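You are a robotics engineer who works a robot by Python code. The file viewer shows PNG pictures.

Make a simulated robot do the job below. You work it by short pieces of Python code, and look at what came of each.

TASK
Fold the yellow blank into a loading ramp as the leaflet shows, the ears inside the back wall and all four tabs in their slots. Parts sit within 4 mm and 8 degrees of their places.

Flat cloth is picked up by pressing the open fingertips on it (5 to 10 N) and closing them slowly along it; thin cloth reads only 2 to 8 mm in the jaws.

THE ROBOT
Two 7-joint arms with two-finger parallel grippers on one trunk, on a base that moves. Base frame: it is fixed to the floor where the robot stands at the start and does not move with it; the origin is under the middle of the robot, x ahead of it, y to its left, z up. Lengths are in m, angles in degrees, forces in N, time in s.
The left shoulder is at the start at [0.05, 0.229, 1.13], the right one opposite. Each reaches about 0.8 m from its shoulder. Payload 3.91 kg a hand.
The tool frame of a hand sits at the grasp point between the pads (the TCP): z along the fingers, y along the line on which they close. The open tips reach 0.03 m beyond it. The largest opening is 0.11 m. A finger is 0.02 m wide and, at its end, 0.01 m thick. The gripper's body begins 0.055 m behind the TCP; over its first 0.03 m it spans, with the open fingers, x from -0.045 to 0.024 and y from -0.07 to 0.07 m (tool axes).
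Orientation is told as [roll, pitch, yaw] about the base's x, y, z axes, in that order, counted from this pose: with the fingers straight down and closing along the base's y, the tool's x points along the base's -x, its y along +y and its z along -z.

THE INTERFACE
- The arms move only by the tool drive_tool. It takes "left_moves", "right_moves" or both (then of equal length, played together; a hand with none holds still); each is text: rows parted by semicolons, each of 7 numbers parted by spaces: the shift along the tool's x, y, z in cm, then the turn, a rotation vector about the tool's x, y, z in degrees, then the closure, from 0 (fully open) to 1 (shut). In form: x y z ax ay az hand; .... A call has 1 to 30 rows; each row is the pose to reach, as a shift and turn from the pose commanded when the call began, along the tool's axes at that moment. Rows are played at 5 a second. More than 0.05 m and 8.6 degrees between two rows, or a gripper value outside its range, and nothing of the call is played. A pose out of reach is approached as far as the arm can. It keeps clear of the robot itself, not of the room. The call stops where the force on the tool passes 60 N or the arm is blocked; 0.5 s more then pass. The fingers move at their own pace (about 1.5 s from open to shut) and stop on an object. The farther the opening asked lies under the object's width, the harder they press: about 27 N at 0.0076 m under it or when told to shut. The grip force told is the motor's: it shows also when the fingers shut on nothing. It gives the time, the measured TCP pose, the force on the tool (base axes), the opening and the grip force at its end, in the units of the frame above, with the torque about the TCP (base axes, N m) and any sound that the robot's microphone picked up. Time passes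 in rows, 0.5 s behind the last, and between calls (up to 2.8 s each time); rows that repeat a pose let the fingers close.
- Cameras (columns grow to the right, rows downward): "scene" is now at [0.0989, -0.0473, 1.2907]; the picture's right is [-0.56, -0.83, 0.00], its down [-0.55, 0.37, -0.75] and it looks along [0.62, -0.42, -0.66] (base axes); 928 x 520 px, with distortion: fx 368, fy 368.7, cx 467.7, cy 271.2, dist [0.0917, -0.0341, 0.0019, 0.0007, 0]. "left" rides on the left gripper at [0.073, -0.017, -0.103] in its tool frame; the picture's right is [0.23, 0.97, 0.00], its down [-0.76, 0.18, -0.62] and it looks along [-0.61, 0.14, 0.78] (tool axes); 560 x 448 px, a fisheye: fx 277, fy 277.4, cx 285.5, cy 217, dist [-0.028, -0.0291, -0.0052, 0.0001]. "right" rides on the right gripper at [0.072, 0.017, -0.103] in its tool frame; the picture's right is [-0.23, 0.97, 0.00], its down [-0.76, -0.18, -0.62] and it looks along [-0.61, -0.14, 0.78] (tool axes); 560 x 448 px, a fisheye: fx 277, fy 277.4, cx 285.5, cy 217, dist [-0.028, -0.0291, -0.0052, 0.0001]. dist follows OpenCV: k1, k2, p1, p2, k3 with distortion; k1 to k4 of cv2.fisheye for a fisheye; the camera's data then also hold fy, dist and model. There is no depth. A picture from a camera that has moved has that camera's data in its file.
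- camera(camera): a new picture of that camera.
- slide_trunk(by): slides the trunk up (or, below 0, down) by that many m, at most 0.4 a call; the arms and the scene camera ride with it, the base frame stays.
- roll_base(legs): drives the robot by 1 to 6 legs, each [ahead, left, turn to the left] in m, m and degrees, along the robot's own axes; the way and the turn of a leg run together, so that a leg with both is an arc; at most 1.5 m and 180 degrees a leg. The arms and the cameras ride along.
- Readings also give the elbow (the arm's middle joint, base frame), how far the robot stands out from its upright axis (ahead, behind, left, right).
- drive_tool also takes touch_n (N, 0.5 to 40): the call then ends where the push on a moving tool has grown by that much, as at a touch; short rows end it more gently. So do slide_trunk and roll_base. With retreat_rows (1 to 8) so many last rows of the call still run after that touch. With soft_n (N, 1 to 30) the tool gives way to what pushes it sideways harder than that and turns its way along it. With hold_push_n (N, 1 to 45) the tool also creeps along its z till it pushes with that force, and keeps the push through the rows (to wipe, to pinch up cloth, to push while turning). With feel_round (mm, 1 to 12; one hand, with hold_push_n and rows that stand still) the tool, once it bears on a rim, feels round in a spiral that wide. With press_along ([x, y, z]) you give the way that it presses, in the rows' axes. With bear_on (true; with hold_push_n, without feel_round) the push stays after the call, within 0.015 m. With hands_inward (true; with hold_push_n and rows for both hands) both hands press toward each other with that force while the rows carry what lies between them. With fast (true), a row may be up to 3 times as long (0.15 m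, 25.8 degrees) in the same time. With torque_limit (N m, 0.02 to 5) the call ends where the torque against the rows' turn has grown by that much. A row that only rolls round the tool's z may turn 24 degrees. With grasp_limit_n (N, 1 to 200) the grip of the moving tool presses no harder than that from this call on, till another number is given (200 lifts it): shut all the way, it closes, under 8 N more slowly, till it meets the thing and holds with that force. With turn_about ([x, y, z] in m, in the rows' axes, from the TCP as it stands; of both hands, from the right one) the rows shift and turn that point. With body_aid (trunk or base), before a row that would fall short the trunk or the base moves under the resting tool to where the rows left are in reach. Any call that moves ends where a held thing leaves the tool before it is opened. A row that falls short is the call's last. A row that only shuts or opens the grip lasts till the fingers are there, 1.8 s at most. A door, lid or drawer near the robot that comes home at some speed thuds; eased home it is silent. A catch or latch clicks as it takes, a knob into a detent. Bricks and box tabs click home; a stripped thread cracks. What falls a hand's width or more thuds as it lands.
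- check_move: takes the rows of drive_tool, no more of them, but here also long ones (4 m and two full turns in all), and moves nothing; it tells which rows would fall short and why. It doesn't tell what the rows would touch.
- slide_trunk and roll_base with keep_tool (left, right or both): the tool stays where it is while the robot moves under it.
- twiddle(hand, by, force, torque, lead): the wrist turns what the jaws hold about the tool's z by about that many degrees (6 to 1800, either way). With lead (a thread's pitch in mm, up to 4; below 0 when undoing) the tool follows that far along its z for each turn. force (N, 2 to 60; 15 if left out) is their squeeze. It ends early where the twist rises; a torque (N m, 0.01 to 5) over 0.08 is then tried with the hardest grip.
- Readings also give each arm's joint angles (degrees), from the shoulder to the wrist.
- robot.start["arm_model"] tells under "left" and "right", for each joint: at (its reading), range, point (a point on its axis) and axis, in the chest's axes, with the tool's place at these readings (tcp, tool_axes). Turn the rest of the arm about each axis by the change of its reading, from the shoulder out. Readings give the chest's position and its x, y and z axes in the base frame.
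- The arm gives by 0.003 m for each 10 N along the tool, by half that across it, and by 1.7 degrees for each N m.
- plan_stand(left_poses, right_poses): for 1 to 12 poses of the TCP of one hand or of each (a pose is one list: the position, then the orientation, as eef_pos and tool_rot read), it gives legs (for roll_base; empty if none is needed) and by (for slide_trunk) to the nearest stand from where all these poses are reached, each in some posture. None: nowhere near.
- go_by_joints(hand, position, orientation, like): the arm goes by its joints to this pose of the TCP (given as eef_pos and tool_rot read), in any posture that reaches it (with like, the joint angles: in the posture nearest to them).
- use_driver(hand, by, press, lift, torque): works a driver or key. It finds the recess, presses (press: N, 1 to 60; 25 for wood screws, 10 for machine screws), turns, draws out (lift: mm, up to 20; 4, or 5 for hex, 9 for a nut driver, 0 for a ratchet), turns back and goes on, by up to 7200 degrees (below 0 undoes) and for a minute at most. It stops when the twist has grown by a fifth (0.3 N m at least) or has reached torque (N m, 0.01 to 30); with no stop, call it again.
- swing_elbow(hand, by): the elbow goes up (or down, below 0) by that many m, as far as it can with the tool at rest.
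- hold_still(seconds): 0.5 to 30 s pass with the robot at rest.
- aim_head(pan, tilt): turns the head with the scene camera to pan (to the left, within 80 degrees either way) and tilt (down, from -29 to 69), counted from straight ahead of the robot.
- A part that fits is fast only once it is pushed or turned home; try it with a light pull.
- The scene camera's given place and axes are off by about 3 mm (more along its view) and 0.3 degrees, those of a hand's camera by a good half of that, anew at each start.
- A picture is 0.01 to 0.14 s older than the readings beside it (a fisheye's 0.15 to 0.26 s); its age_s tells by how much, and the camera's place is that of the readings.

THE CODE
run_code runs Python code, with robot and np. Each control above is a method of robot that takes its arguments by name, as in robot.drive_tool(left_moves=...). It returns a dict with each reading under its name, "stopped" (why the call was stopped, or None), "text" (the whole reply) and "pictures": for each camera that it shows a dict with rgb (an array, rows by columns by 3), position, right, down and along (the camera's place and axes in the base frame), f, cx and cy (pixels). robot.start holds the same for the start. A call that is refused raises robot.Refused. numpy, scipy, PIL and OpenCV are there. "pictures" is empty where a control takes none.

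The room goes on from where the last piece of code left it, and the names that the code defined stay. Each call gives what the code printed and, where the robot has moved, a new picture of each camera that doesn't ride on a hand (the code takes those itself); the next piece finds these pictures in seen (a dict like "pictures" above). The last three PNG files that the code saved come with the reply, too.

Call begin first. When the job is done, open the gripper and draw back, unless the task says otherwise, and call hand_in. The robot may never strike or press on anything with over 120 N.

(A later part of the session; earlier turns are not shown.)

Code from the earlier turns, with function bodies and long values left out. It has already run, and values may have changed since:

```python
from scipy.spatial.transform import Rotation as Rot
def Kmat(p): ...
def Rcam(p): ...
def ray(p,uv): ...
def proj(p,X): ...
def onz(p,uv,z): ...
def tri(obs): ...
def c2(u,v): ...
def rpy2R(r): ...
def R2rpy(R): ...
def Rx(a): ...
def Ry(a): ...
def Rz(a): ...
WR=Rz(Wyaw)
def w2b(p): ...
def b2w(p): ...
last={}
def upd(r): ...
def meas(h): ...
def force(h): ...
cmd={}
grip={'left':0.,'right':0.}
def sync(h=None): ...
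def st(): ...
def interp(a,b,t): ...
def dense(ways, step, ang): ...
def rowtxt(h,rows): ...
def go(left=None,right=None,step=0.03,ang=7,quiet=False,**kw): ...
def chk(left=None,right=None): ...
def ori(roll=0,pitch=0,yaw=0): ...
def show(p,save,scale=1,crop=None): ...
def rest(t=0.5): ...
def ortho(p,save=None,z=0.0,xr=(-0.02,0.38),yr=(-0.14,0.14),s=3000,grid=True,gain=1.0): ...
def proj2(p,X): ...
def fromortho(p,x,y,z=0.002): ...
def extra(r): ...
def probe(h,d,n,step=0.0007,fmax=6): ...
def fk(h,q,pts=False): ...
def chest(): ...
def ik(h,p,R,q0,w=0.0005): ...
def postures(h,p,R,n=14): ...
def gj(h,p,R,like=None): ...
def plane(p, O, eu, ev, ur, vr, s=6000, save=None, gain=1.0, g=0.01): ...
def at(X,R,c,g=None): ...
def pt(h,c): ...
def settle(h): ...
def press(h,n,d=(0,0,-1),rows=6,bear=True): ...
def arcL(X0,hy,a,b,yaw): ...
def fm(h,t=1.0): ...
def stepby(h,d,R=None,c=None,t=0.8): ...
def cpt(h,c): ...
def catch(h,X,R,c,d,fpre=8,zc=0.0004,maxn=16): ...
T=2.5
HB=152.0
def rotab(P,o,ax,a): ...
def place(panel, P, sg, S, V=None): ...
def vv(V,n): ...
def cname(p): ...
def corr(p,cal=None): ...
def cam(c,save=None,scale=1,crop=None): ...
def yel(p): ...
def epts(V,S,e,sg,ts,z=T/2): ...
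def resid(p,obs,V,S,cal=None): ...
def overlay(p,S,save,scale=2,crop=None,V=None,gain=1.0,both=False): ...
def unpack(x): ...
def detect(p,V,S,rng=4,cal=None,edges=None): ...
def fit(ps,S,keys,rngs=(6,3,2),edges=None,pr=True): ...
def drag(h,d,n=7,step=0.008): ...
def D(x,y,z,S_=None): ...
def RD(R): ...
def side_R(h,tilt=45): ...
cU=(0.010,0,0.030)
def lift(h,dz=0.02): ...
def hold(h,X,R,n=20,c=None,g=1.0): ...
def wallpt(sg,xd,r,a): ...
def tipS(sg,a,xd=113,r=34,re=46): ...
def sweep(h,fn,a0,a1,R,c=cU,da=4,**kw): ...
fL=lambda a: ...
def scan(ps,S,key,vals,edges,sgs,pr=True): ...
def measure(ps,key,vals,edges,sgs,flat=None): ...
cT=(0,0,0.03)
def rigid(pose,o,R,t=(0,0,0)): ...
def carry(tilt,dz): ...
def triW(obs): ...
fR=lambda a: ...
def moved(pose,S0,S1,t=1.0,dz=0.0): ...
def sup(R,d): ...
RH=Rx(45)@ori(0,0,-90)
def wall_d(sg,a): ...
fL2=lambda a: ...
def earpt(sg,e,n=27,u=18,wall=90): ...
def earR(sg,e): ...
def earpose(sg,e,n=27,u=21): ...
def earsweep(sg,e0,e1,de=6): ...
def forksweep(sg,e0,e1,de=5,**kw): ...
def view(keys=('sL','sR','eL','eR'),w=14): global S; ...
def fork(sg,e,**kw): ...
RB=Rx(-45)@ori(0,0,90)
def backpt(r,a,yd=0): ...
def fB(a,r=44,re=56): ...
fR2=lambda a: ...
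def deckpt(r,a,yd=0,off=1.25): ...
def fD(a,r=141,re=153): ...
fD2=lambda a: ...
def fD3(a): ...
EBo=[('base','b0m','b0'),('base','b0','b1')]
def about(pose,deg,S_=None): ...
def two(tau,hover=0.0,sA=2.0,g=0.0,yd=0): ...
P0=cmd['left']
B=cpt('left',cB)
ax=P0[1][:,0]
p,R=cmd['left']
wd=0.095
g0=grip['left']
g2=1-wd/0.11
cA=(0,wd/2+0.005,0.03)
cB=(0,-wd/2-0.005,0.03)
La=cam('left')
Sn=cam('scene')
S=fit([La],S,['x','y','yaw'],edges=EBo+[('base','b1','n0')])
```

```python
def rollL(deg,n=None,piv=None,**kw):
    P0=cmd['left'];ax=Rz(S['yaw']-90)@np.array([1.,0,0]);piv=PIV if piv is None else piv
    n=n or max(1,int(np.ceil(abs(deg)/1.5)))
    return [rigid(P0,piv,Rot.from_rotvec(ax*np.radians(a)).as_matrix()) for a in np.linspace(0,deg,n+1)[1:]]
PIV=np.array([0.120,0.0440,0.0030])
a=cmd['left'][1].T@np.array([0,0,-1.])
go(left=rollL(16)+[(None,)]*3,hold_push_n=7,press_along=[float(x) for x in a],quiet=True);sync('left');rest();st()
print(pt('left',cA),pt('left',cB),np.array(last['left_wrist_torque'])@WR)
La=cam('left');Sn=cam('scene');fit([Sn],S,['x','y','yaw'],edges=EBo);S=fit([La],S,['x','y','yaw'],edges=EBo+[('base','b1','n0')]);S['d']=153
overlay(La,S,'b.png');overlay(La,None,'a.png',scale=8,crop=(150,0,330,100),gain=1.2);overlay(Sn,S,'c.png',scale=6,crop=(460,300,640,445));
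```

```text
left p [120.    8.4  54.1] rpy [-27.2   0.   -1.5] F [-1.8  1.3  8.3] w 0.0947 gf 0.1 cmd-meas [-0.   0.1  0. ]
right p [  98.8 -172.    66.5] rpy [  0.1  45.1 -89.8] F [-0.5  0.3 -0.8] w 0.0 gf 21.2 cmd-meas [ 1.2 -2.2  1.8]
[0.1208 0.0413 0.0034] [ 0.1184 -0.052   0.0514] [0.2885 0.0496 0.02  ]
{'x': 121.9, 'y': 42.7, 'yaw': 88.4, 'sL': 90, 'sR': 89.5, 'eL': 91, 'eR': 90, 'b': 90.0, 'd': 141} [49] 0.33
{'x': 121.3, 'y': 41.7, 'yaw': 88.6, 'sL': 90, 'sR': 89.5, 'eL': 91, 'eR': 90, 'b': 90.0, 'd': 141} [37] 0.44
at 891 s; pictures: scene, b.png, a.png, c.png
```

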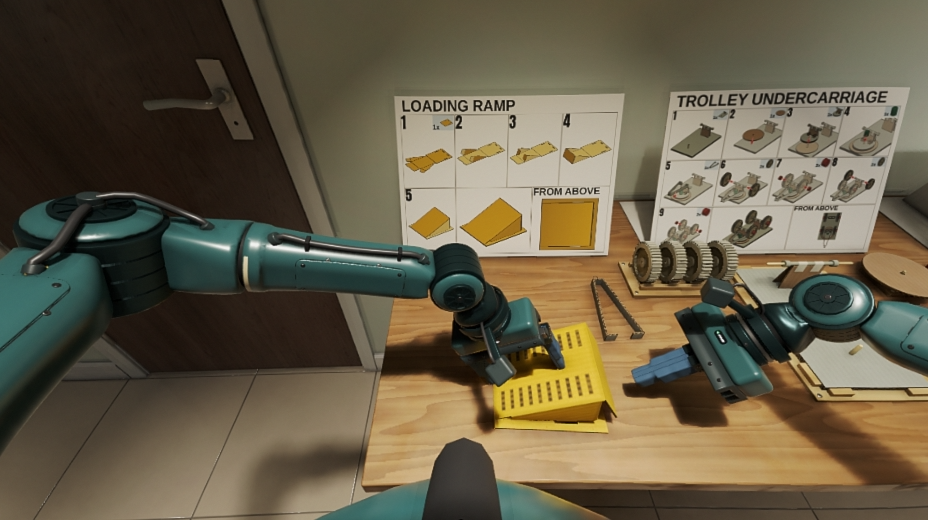

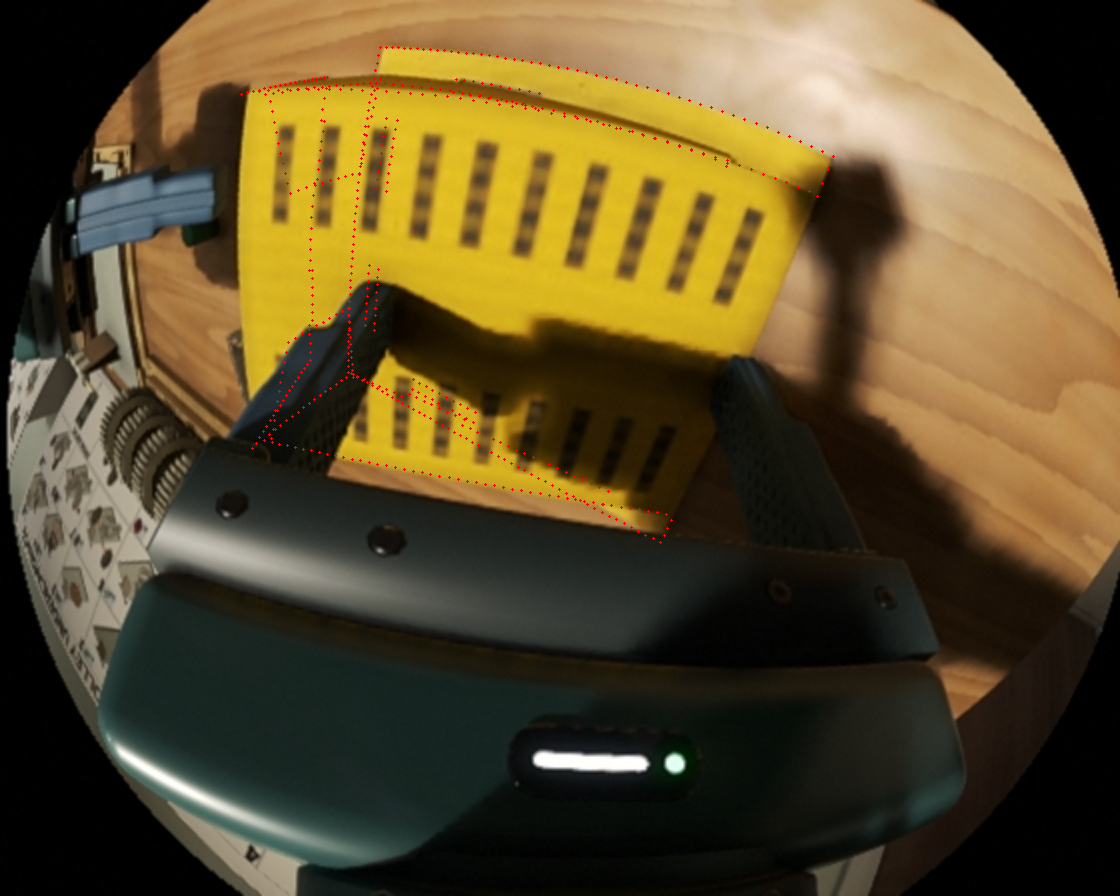

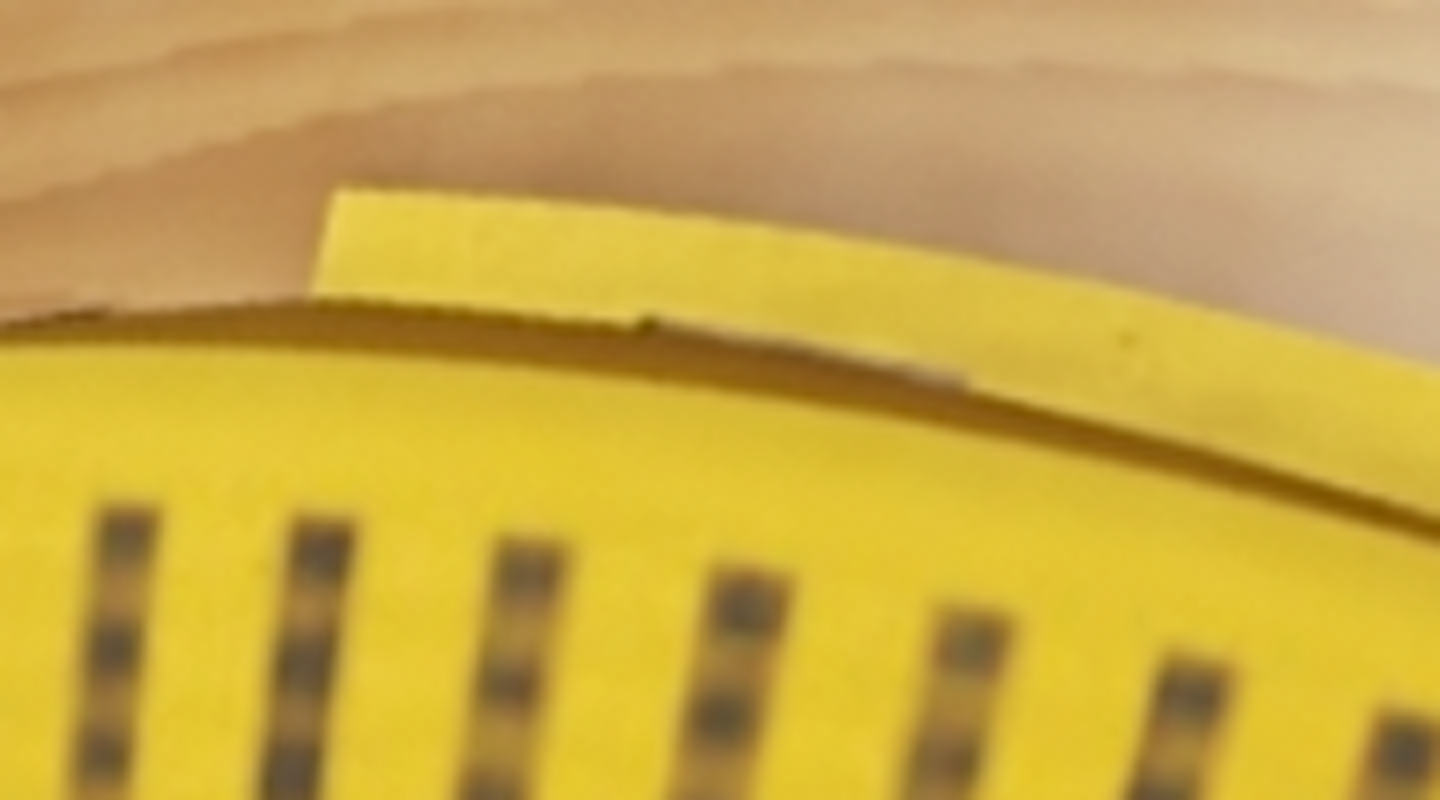

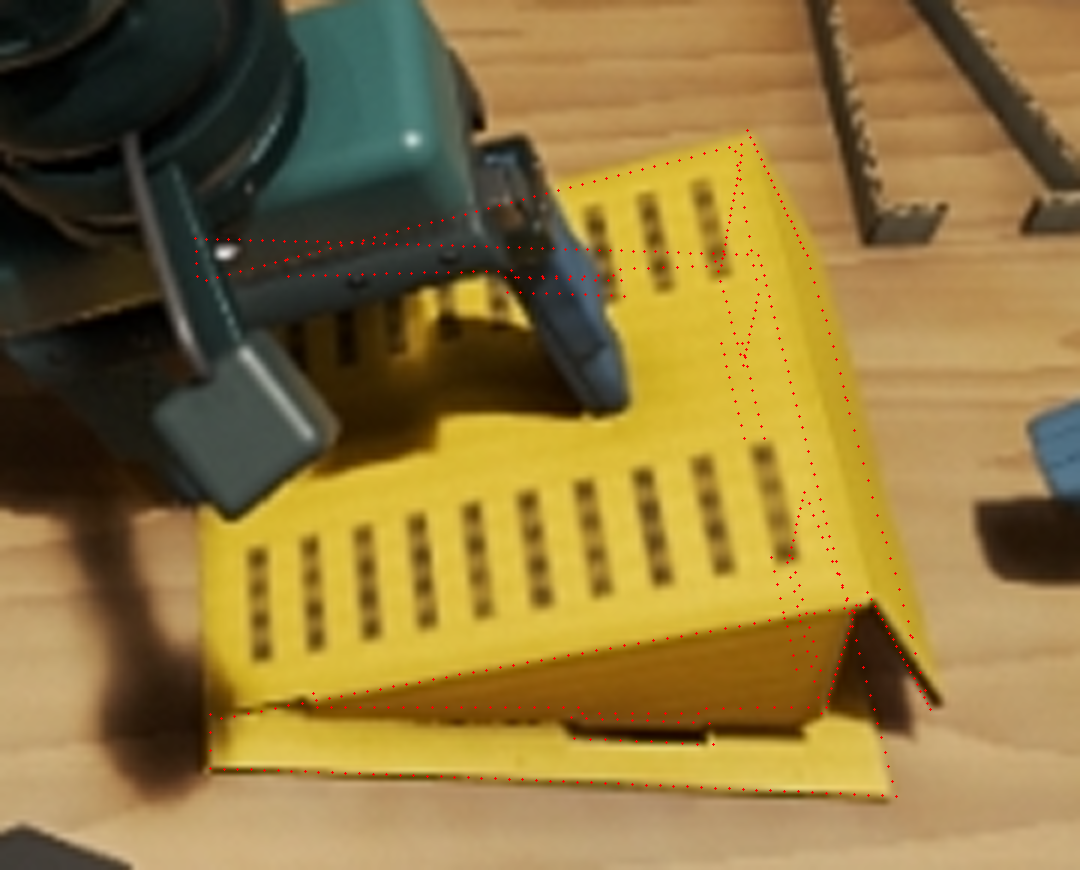

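```python
S.update(x=121.6,y=42.2,yaw=88.5,d=152.8)
RHp=Rz(S['yaw']-90)@RH
def fK(b,r=36,d=None): return place('back',[[HB+r,0,-T/2]],1,dict(S,b=b,d=d or S['d']))[0]
print(fK(75),fK(90),fK(112))
settle('right')
go(right=at(fK(72)+[0,-0.01,0],RHp,cU),quiet=True);settle('right')
go(right=at(fK(72),RHp,cU),quiet=True)
cur=72
for b in [100,108,111,114,117,120]:
    sweep('right',fK,cur,b,RHp);cur=b;print('   left',np.round(force('left'),1))
    if force('right')[1]<-3.2: break
La=cam('left');Ra=cam('right');Sn=cam('scene');S['b']=111
overlay(Sn,None,'c.png',scale=6,crop=(460,300,640,445));overlay(Ra,S,'b.png');overlay(La,None,'a.png',scale=8,crop=(150,0,330,100),gain=1.2);
```

```text
[ 0.1174 -0.118   0.0449] [ 0.1176 -0.1105  0.0393] [ 0.1179 -0.0975  0.035 ]
100 tip [ 115.9 -104.6   34.8] err [-1.8  0.2 -1.9] F [ 0.1 -0.5  0.3]
   left [-0.8  0.7  6.9]
108 tip [ 117.1 -101.    34. ] err [-0.8 -1.1 -1.4] F [ 0.  -2.   1.2]
   left [-1.2  1.5  8.4]
111 tip [115.1 -98.7  33.6] err [-2.8 -0.6 -1.5] F [ 1.1 -1.5  0.6]
   left [-0.9  1.7  7.3]
114 tip [115.1 -98.3  33.2] err [-2.9 -2.1 -1.6] F [ 0.4 -3.6  0.5]
   left [-0.6  1.   8.8]
at 900 s; pictures: scene, c.png, b.png, a.png
```

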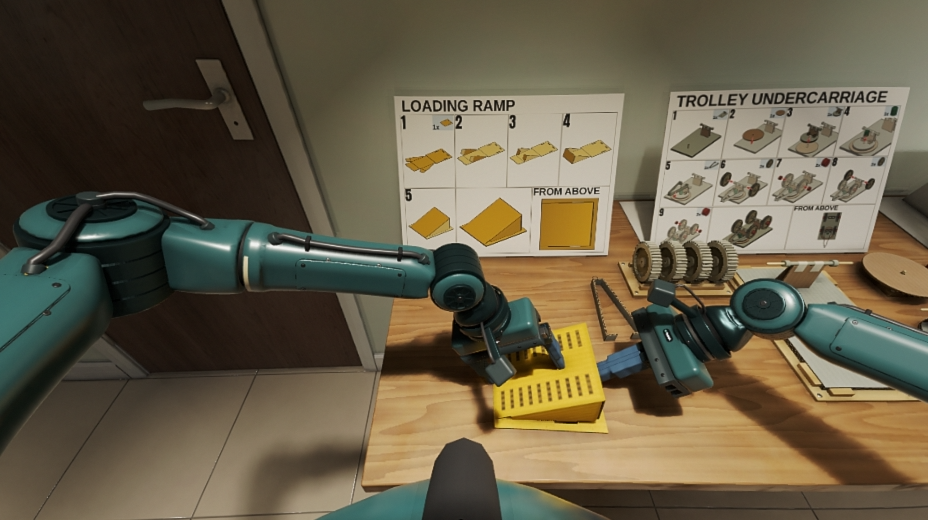

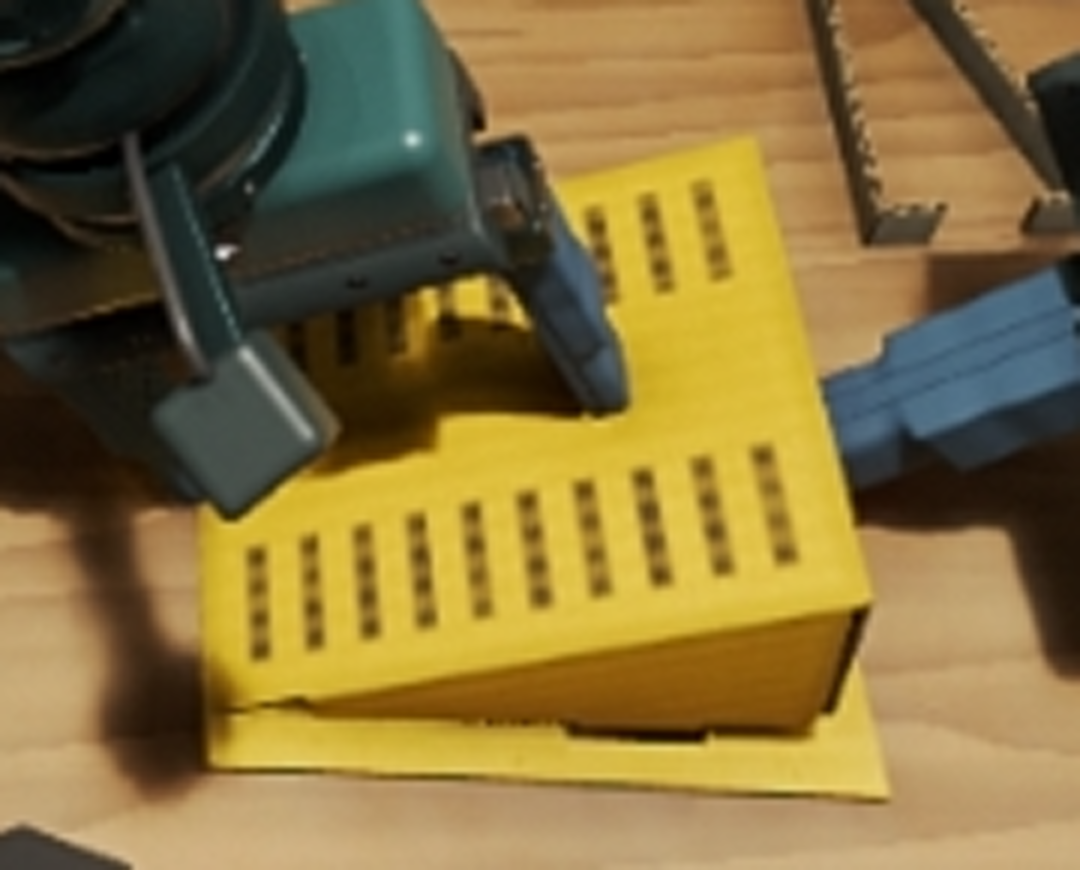

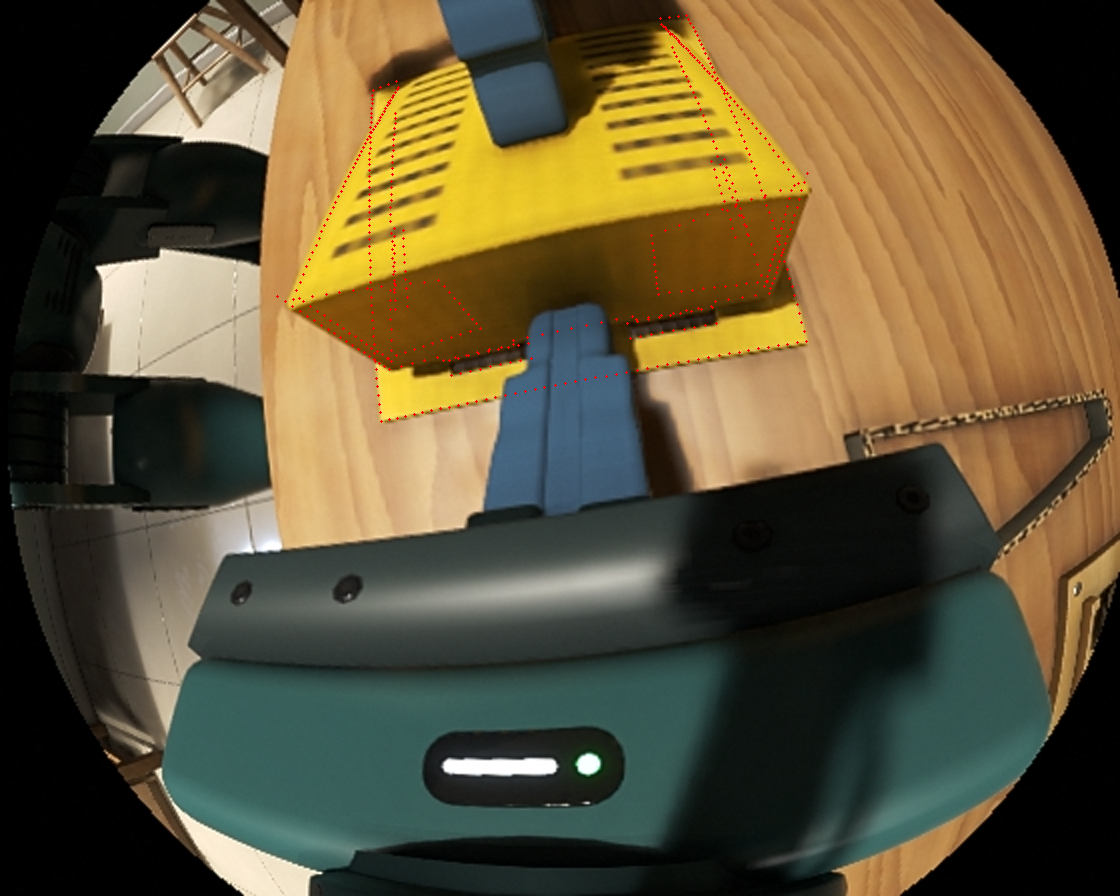

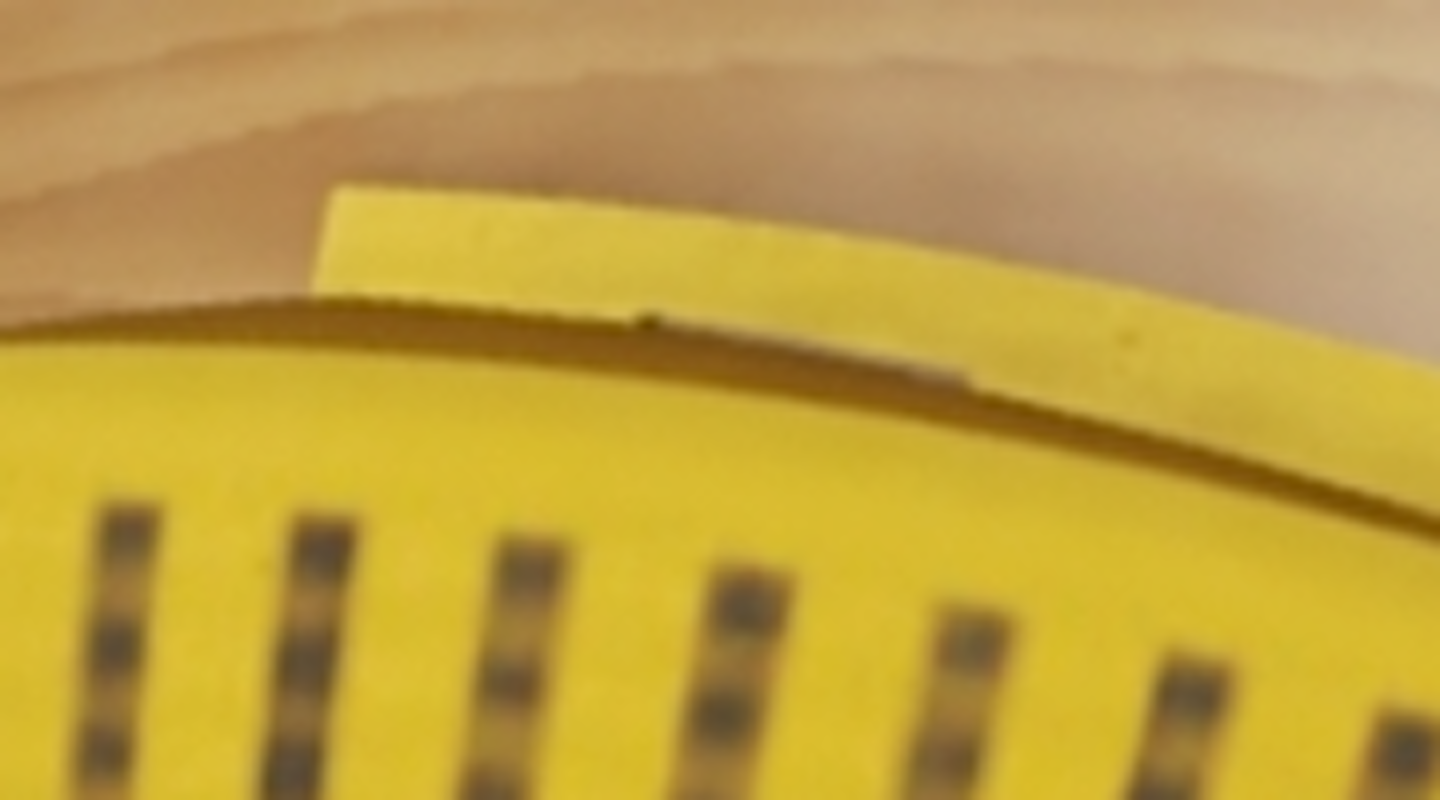

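```python
def both(deg):
    wl=rollL(deg,n=2);wr=[about(cmd['right'],deg*k/2) for k in(1,2)]
    r=go(left=wl,right=wr,quiet=True);S['d']+=deg
    r2=upd(robot.hold_still(seconds=0.6));print(extra(r2)) if extra(r2) else None
    print('d %.1f'%S['d'],'roll %.1f'%R2rpy(meas('left')[1])[0],'B',np.round(pt('left',cB)*1000,1),'FL',np.round(force('left'),1),'TL',np.round((np.array(last['left_wrist_torque'])@WR)[0],2),'FR',np.round(force('right'),1),'tipR',np.round(pt('right',cU)*1000,1))
for dd in (1.5,1.2,1.0,1.0): both(dd)
La=cam('left');Ra=cam('right');Sn=cam('scene')
overlay(Sn,None,'c.png',scale=6,crop=(460,300,640,445));overlay(Ra,None,'b.png',scale=5,crop=(170,110,420,230),gain=1.4);overlay(La,None,'a.png',scale=8,crop=(150,0,330,100),gain=1.2);
```

```text
d 154.3 roll -25.4 B [120.1 -52.4  48.3] FL [-1.2  2.7  7. ] TL 0.36 FR [ 1.1 -4.6  1.2] tipR [115.3 -96.8  30. ]
d 155.5 roll -24.4 B [117.7 -53.3  46.7] FL [-0.7  1.6  6.6] TL 0.35 FR [-0.5 -2.3  1.3] tipR [115.2 -98.   27.6]
d 156.5 roll -23.3 B [119.6 -54.6  44.6] FL [2.1 3.2 8.1] TL 0.37 FR [-0.2 -4.6  0.7] tipR [116.4 -98.5  25.1]
>> ['heard: click, click, click, click']
d 157.5 roll -22.6 B [119.6 -55.   43.5] FL [-0.6  3.5  8.2] TL 0.19 FR [-0.6 -2.8  1.5] tipR [116.1 -98.9  22.9]
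at 905 s; pictures: scene, c.png, b.png, a.png
```

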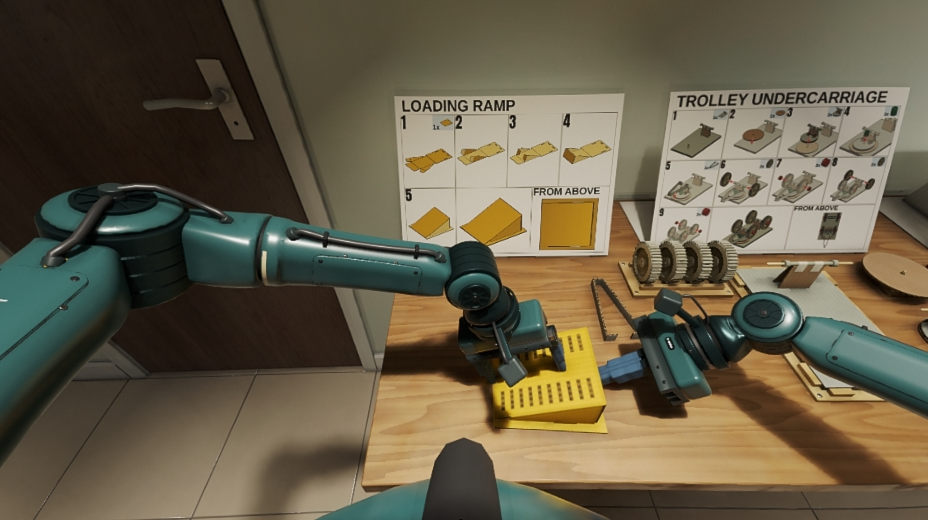

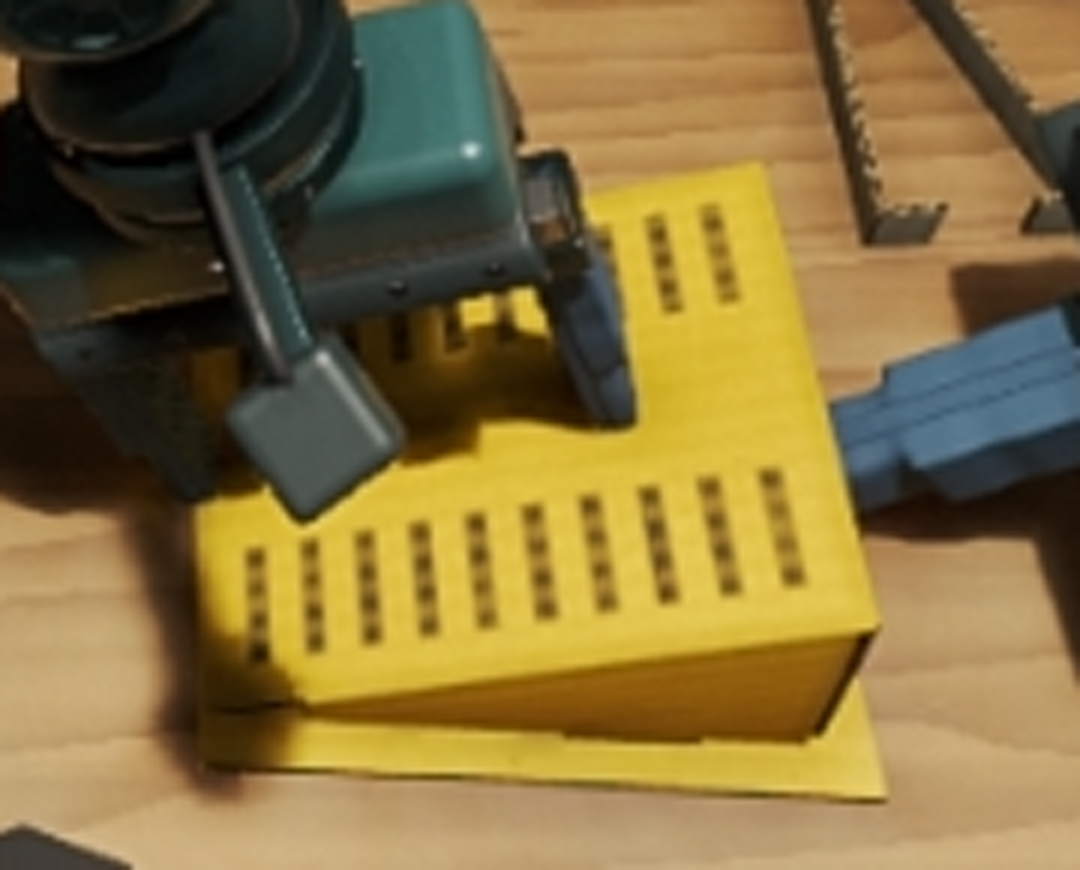

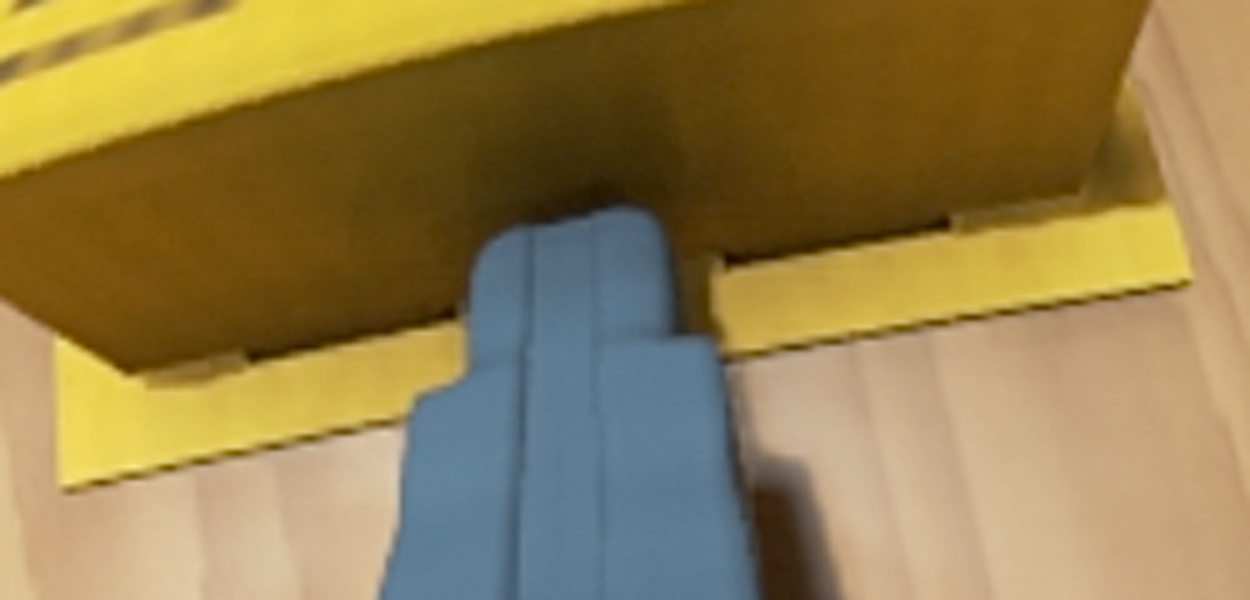

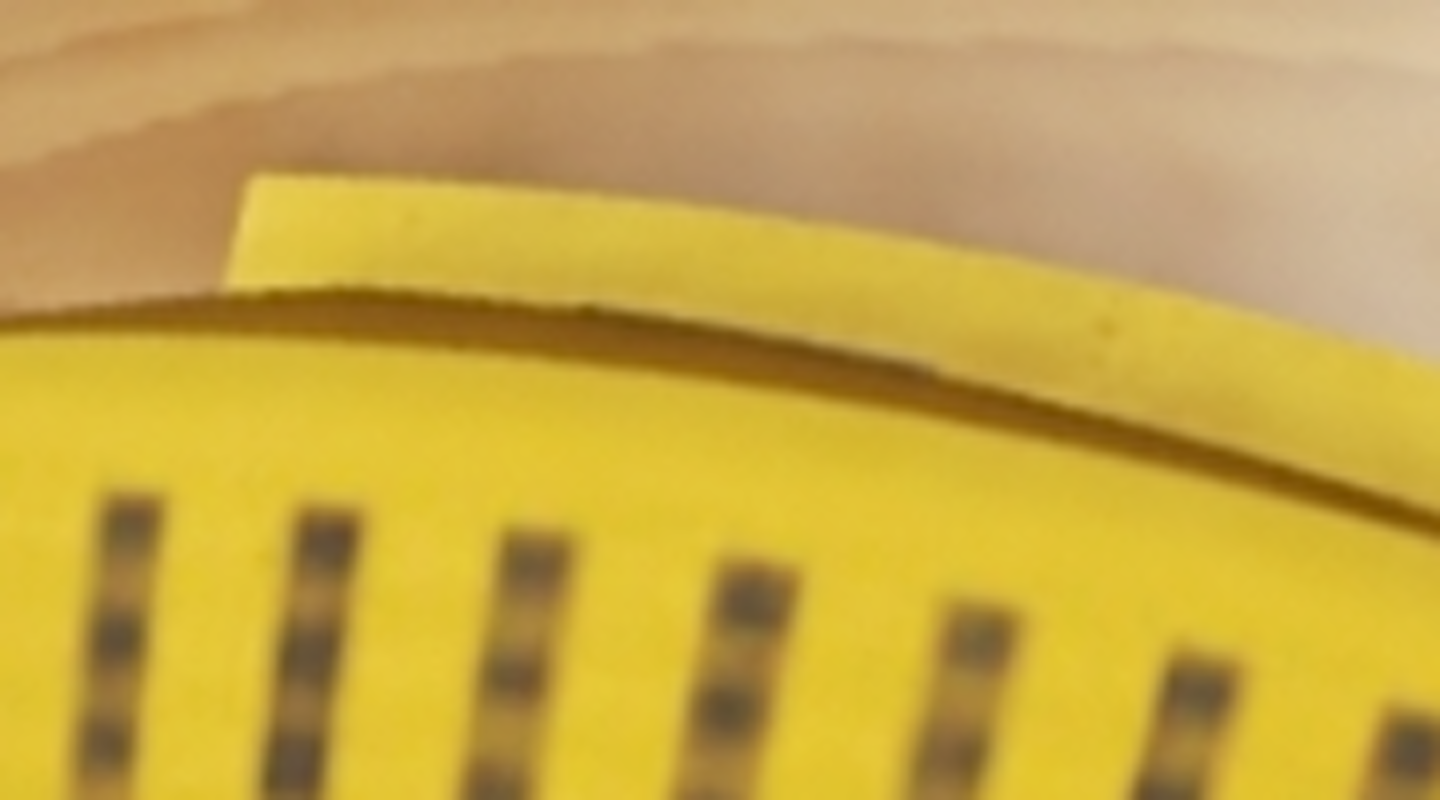

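```python
go(left=rollL(1.0,n=2),quiet=True);r=upd(robot.hold_still(seconds=30));print(extra(r),np.round(force('left'),1),(np.array(last['left_wrist_torque'])@WR)[0],pt('left',cB))
go(right=[(cmd['right'][0]+[0,-0.008,0.001],),(cmd['right'][0]+[0,-0.04,0.02],)],step=0.004,quiet=True)
p,R=cmd['left']
go(left=[(p-R[:,2]*0.010,),(p-R[:,2]*0.05,)],step=0.003,quiet=True)
r=upd(robot.hold_still(seconds=5));print(extra(r));sync();st()
La=cam('left');Ra=cam('right');Sn=cam('scene')
S.update(d=158.3,b=111.7,sL=90,sR=90,eL=90,eR=90);S=fit([Sn,La],S,['x','y','yaw'],edges=EBo)
overlay(Sn,S,'c.png',scale=6,crop=(460,300,640,445));overlay(Ra,None,'b.png',scale=4,crop=(150,40,430,230),gain=1.3);overlay(La,S,'a.png');
```

```text
[] [0.1 3.8 9.2] -0.1411353603472775 [ 0.1186 -0.0555  0.0418]
[]
left p [121.   20.8  93.8] rpy [-21.4  -0.2  -1.3] F [-0.1  0.4  1.5] w 0.0948 gf 0.0 cmd-meas [0. 0. 0.]
right p [ 115.9 -167.4   53.1] rpy [ -0.3  49.7 -91.7] F [ 0.2 -1.  -0.5] w 0.0 gf 21.0 cmd-meas [0. 0. 0.]
{'x': 121.4, 'y': 34.8, 'yaw': 87.6, 'sL': 90, 'sR': 90, 'eL': 90, 'eR': 90, 'b': 111.7, 'd': 158.3} [66, 39] 0.93
at 948 s; pictures: scene, c.png, b.png, a.png
```

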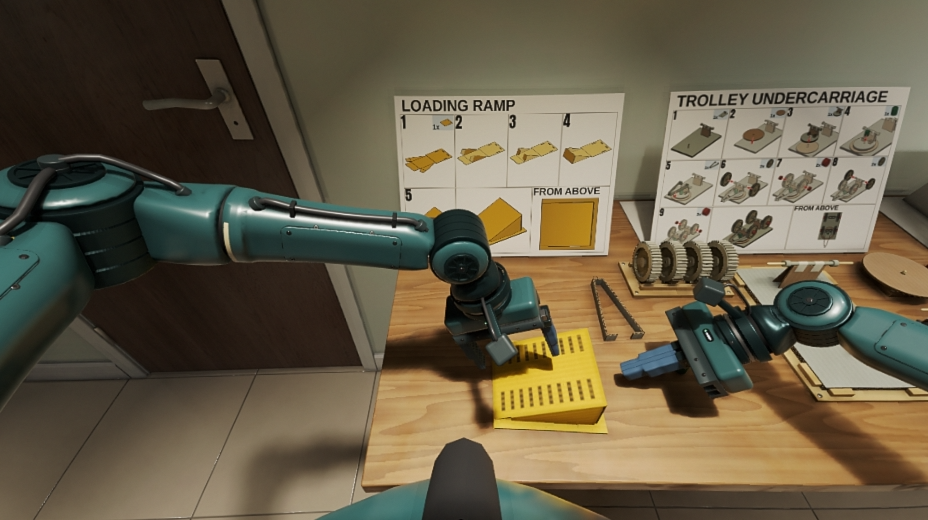

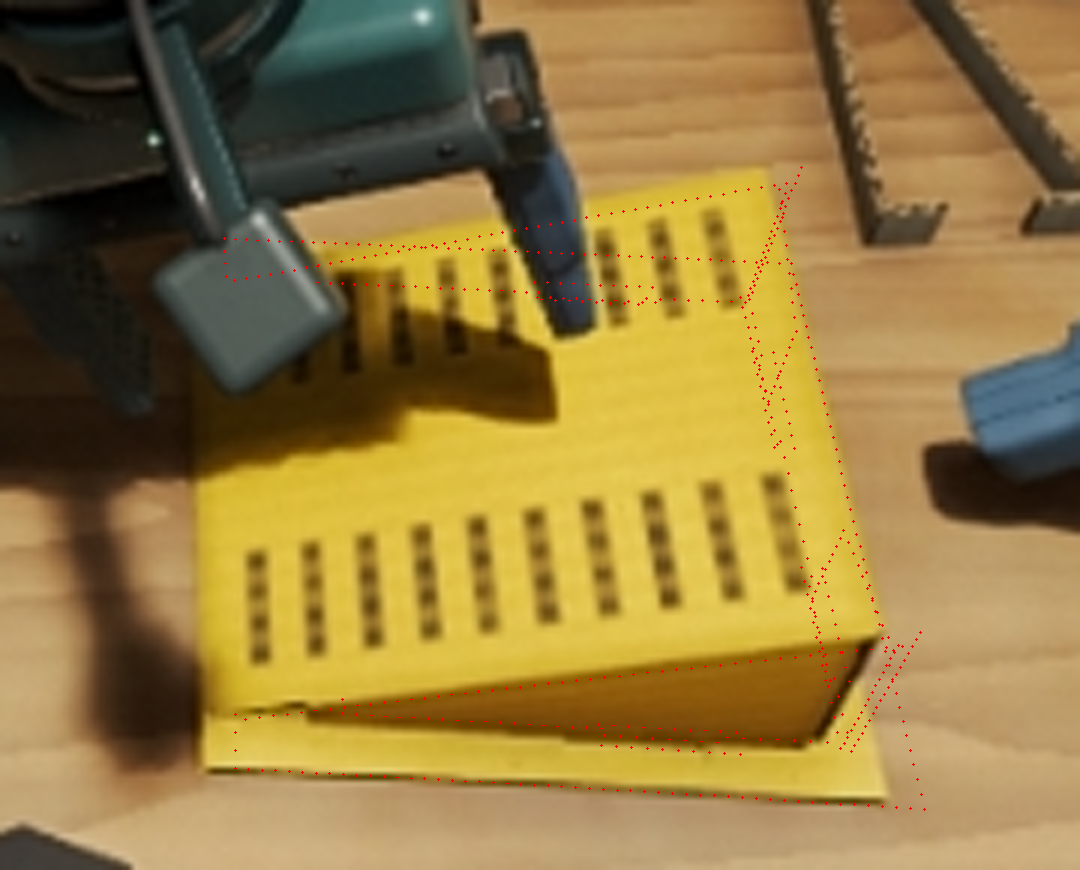

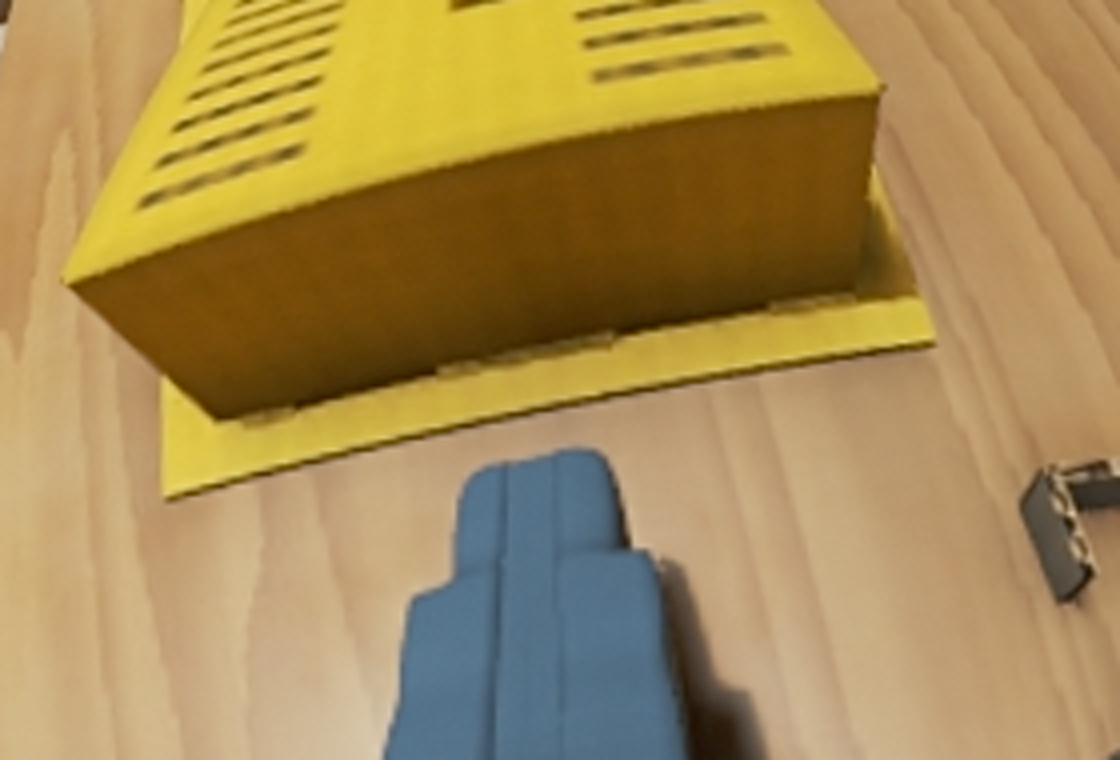

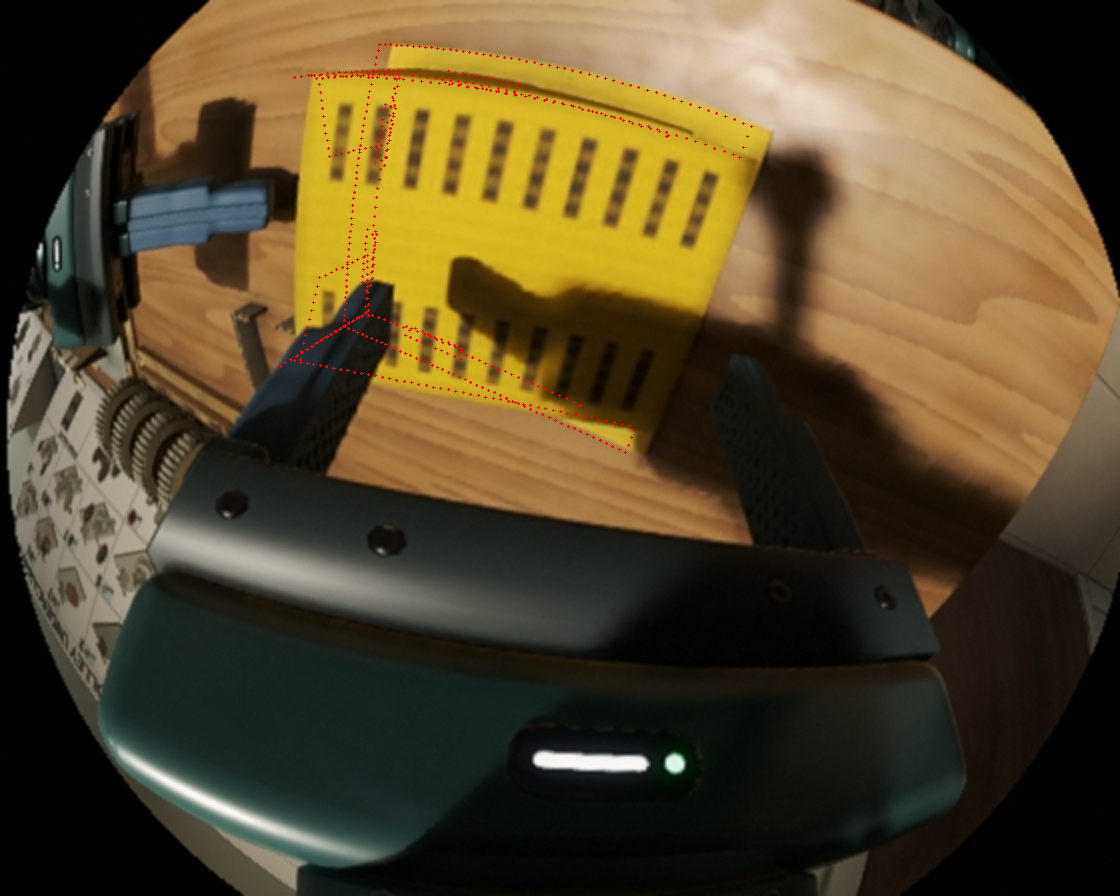

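```python
go(right=([0.09,-0.27,0.17],Rx(35)@ori(0,0,-90),0.0),quiet=True)
go(left=[(cmd['left'][0]+[0,0.03,0.05],),([0.20,0.10,0.14],ori(-25,0,40)),at([0.255,0.01,0.055],Rz(-25)@RB,cT,0.0)],quiet=True);rest()
Lf=cam('left');S.update(x=121.5,y=43,yaw=88.3)
S=fit([Lf],S,['x','y','yaw'],rngs=(3,2),edges=EBo)
overlay(Lf,None,'a.png',scale=4,crop=(250,20,530,230),gain=1.4)
d1=scan([Lf],S,'d',np.arange(153,162,.25),[('deck','n1','n2')],[1,-1]);overlay(Lf,S,'b.png',scale=4,crop=(250,20,530,230),gain=1.4,both=True)
go(left=[([0.20,0.12,0.14],ori(-25,0,40)),([0.06,0.08,0.14],ori(-15,-10,20)),at([0.04,-0.02,0.06],ori(-10,-20,0),cT,0.0)],quiet=True);rest()
Ln=cam('left');overlay(Ln,None,'c.png',scale=4,crop=(150,90,430,270),gain=1.3);st()
```

```text
{'x': 121.7, 'y': 43.5, 'yaw': 88.1, 'sL': 90, 'sR': 90, 'eL': 90, 'eR': 90, 'b': 111.7, 'd': 158.3} [55] 0.38
d each [159.5] all 159.5
left p [ 29.6 -14.   88.3] rpy [-10.3 -19.6  -0. ] F [ 0.3 -0.5  0.7] w 0.1077 gf 0.1 cmd-meas [ 0.3 -0.8 -0.5]
right p [  90.4 -268.7  169.7] rpy [  0.1  35.1 -90. ] F [-0.4  0.8  0.4] w 0.1102 gf 0.1 cmd-meas [-0.4 -1.3  0.3]
at 958 s; pictures: scene, a.png, b.png, c.png
```

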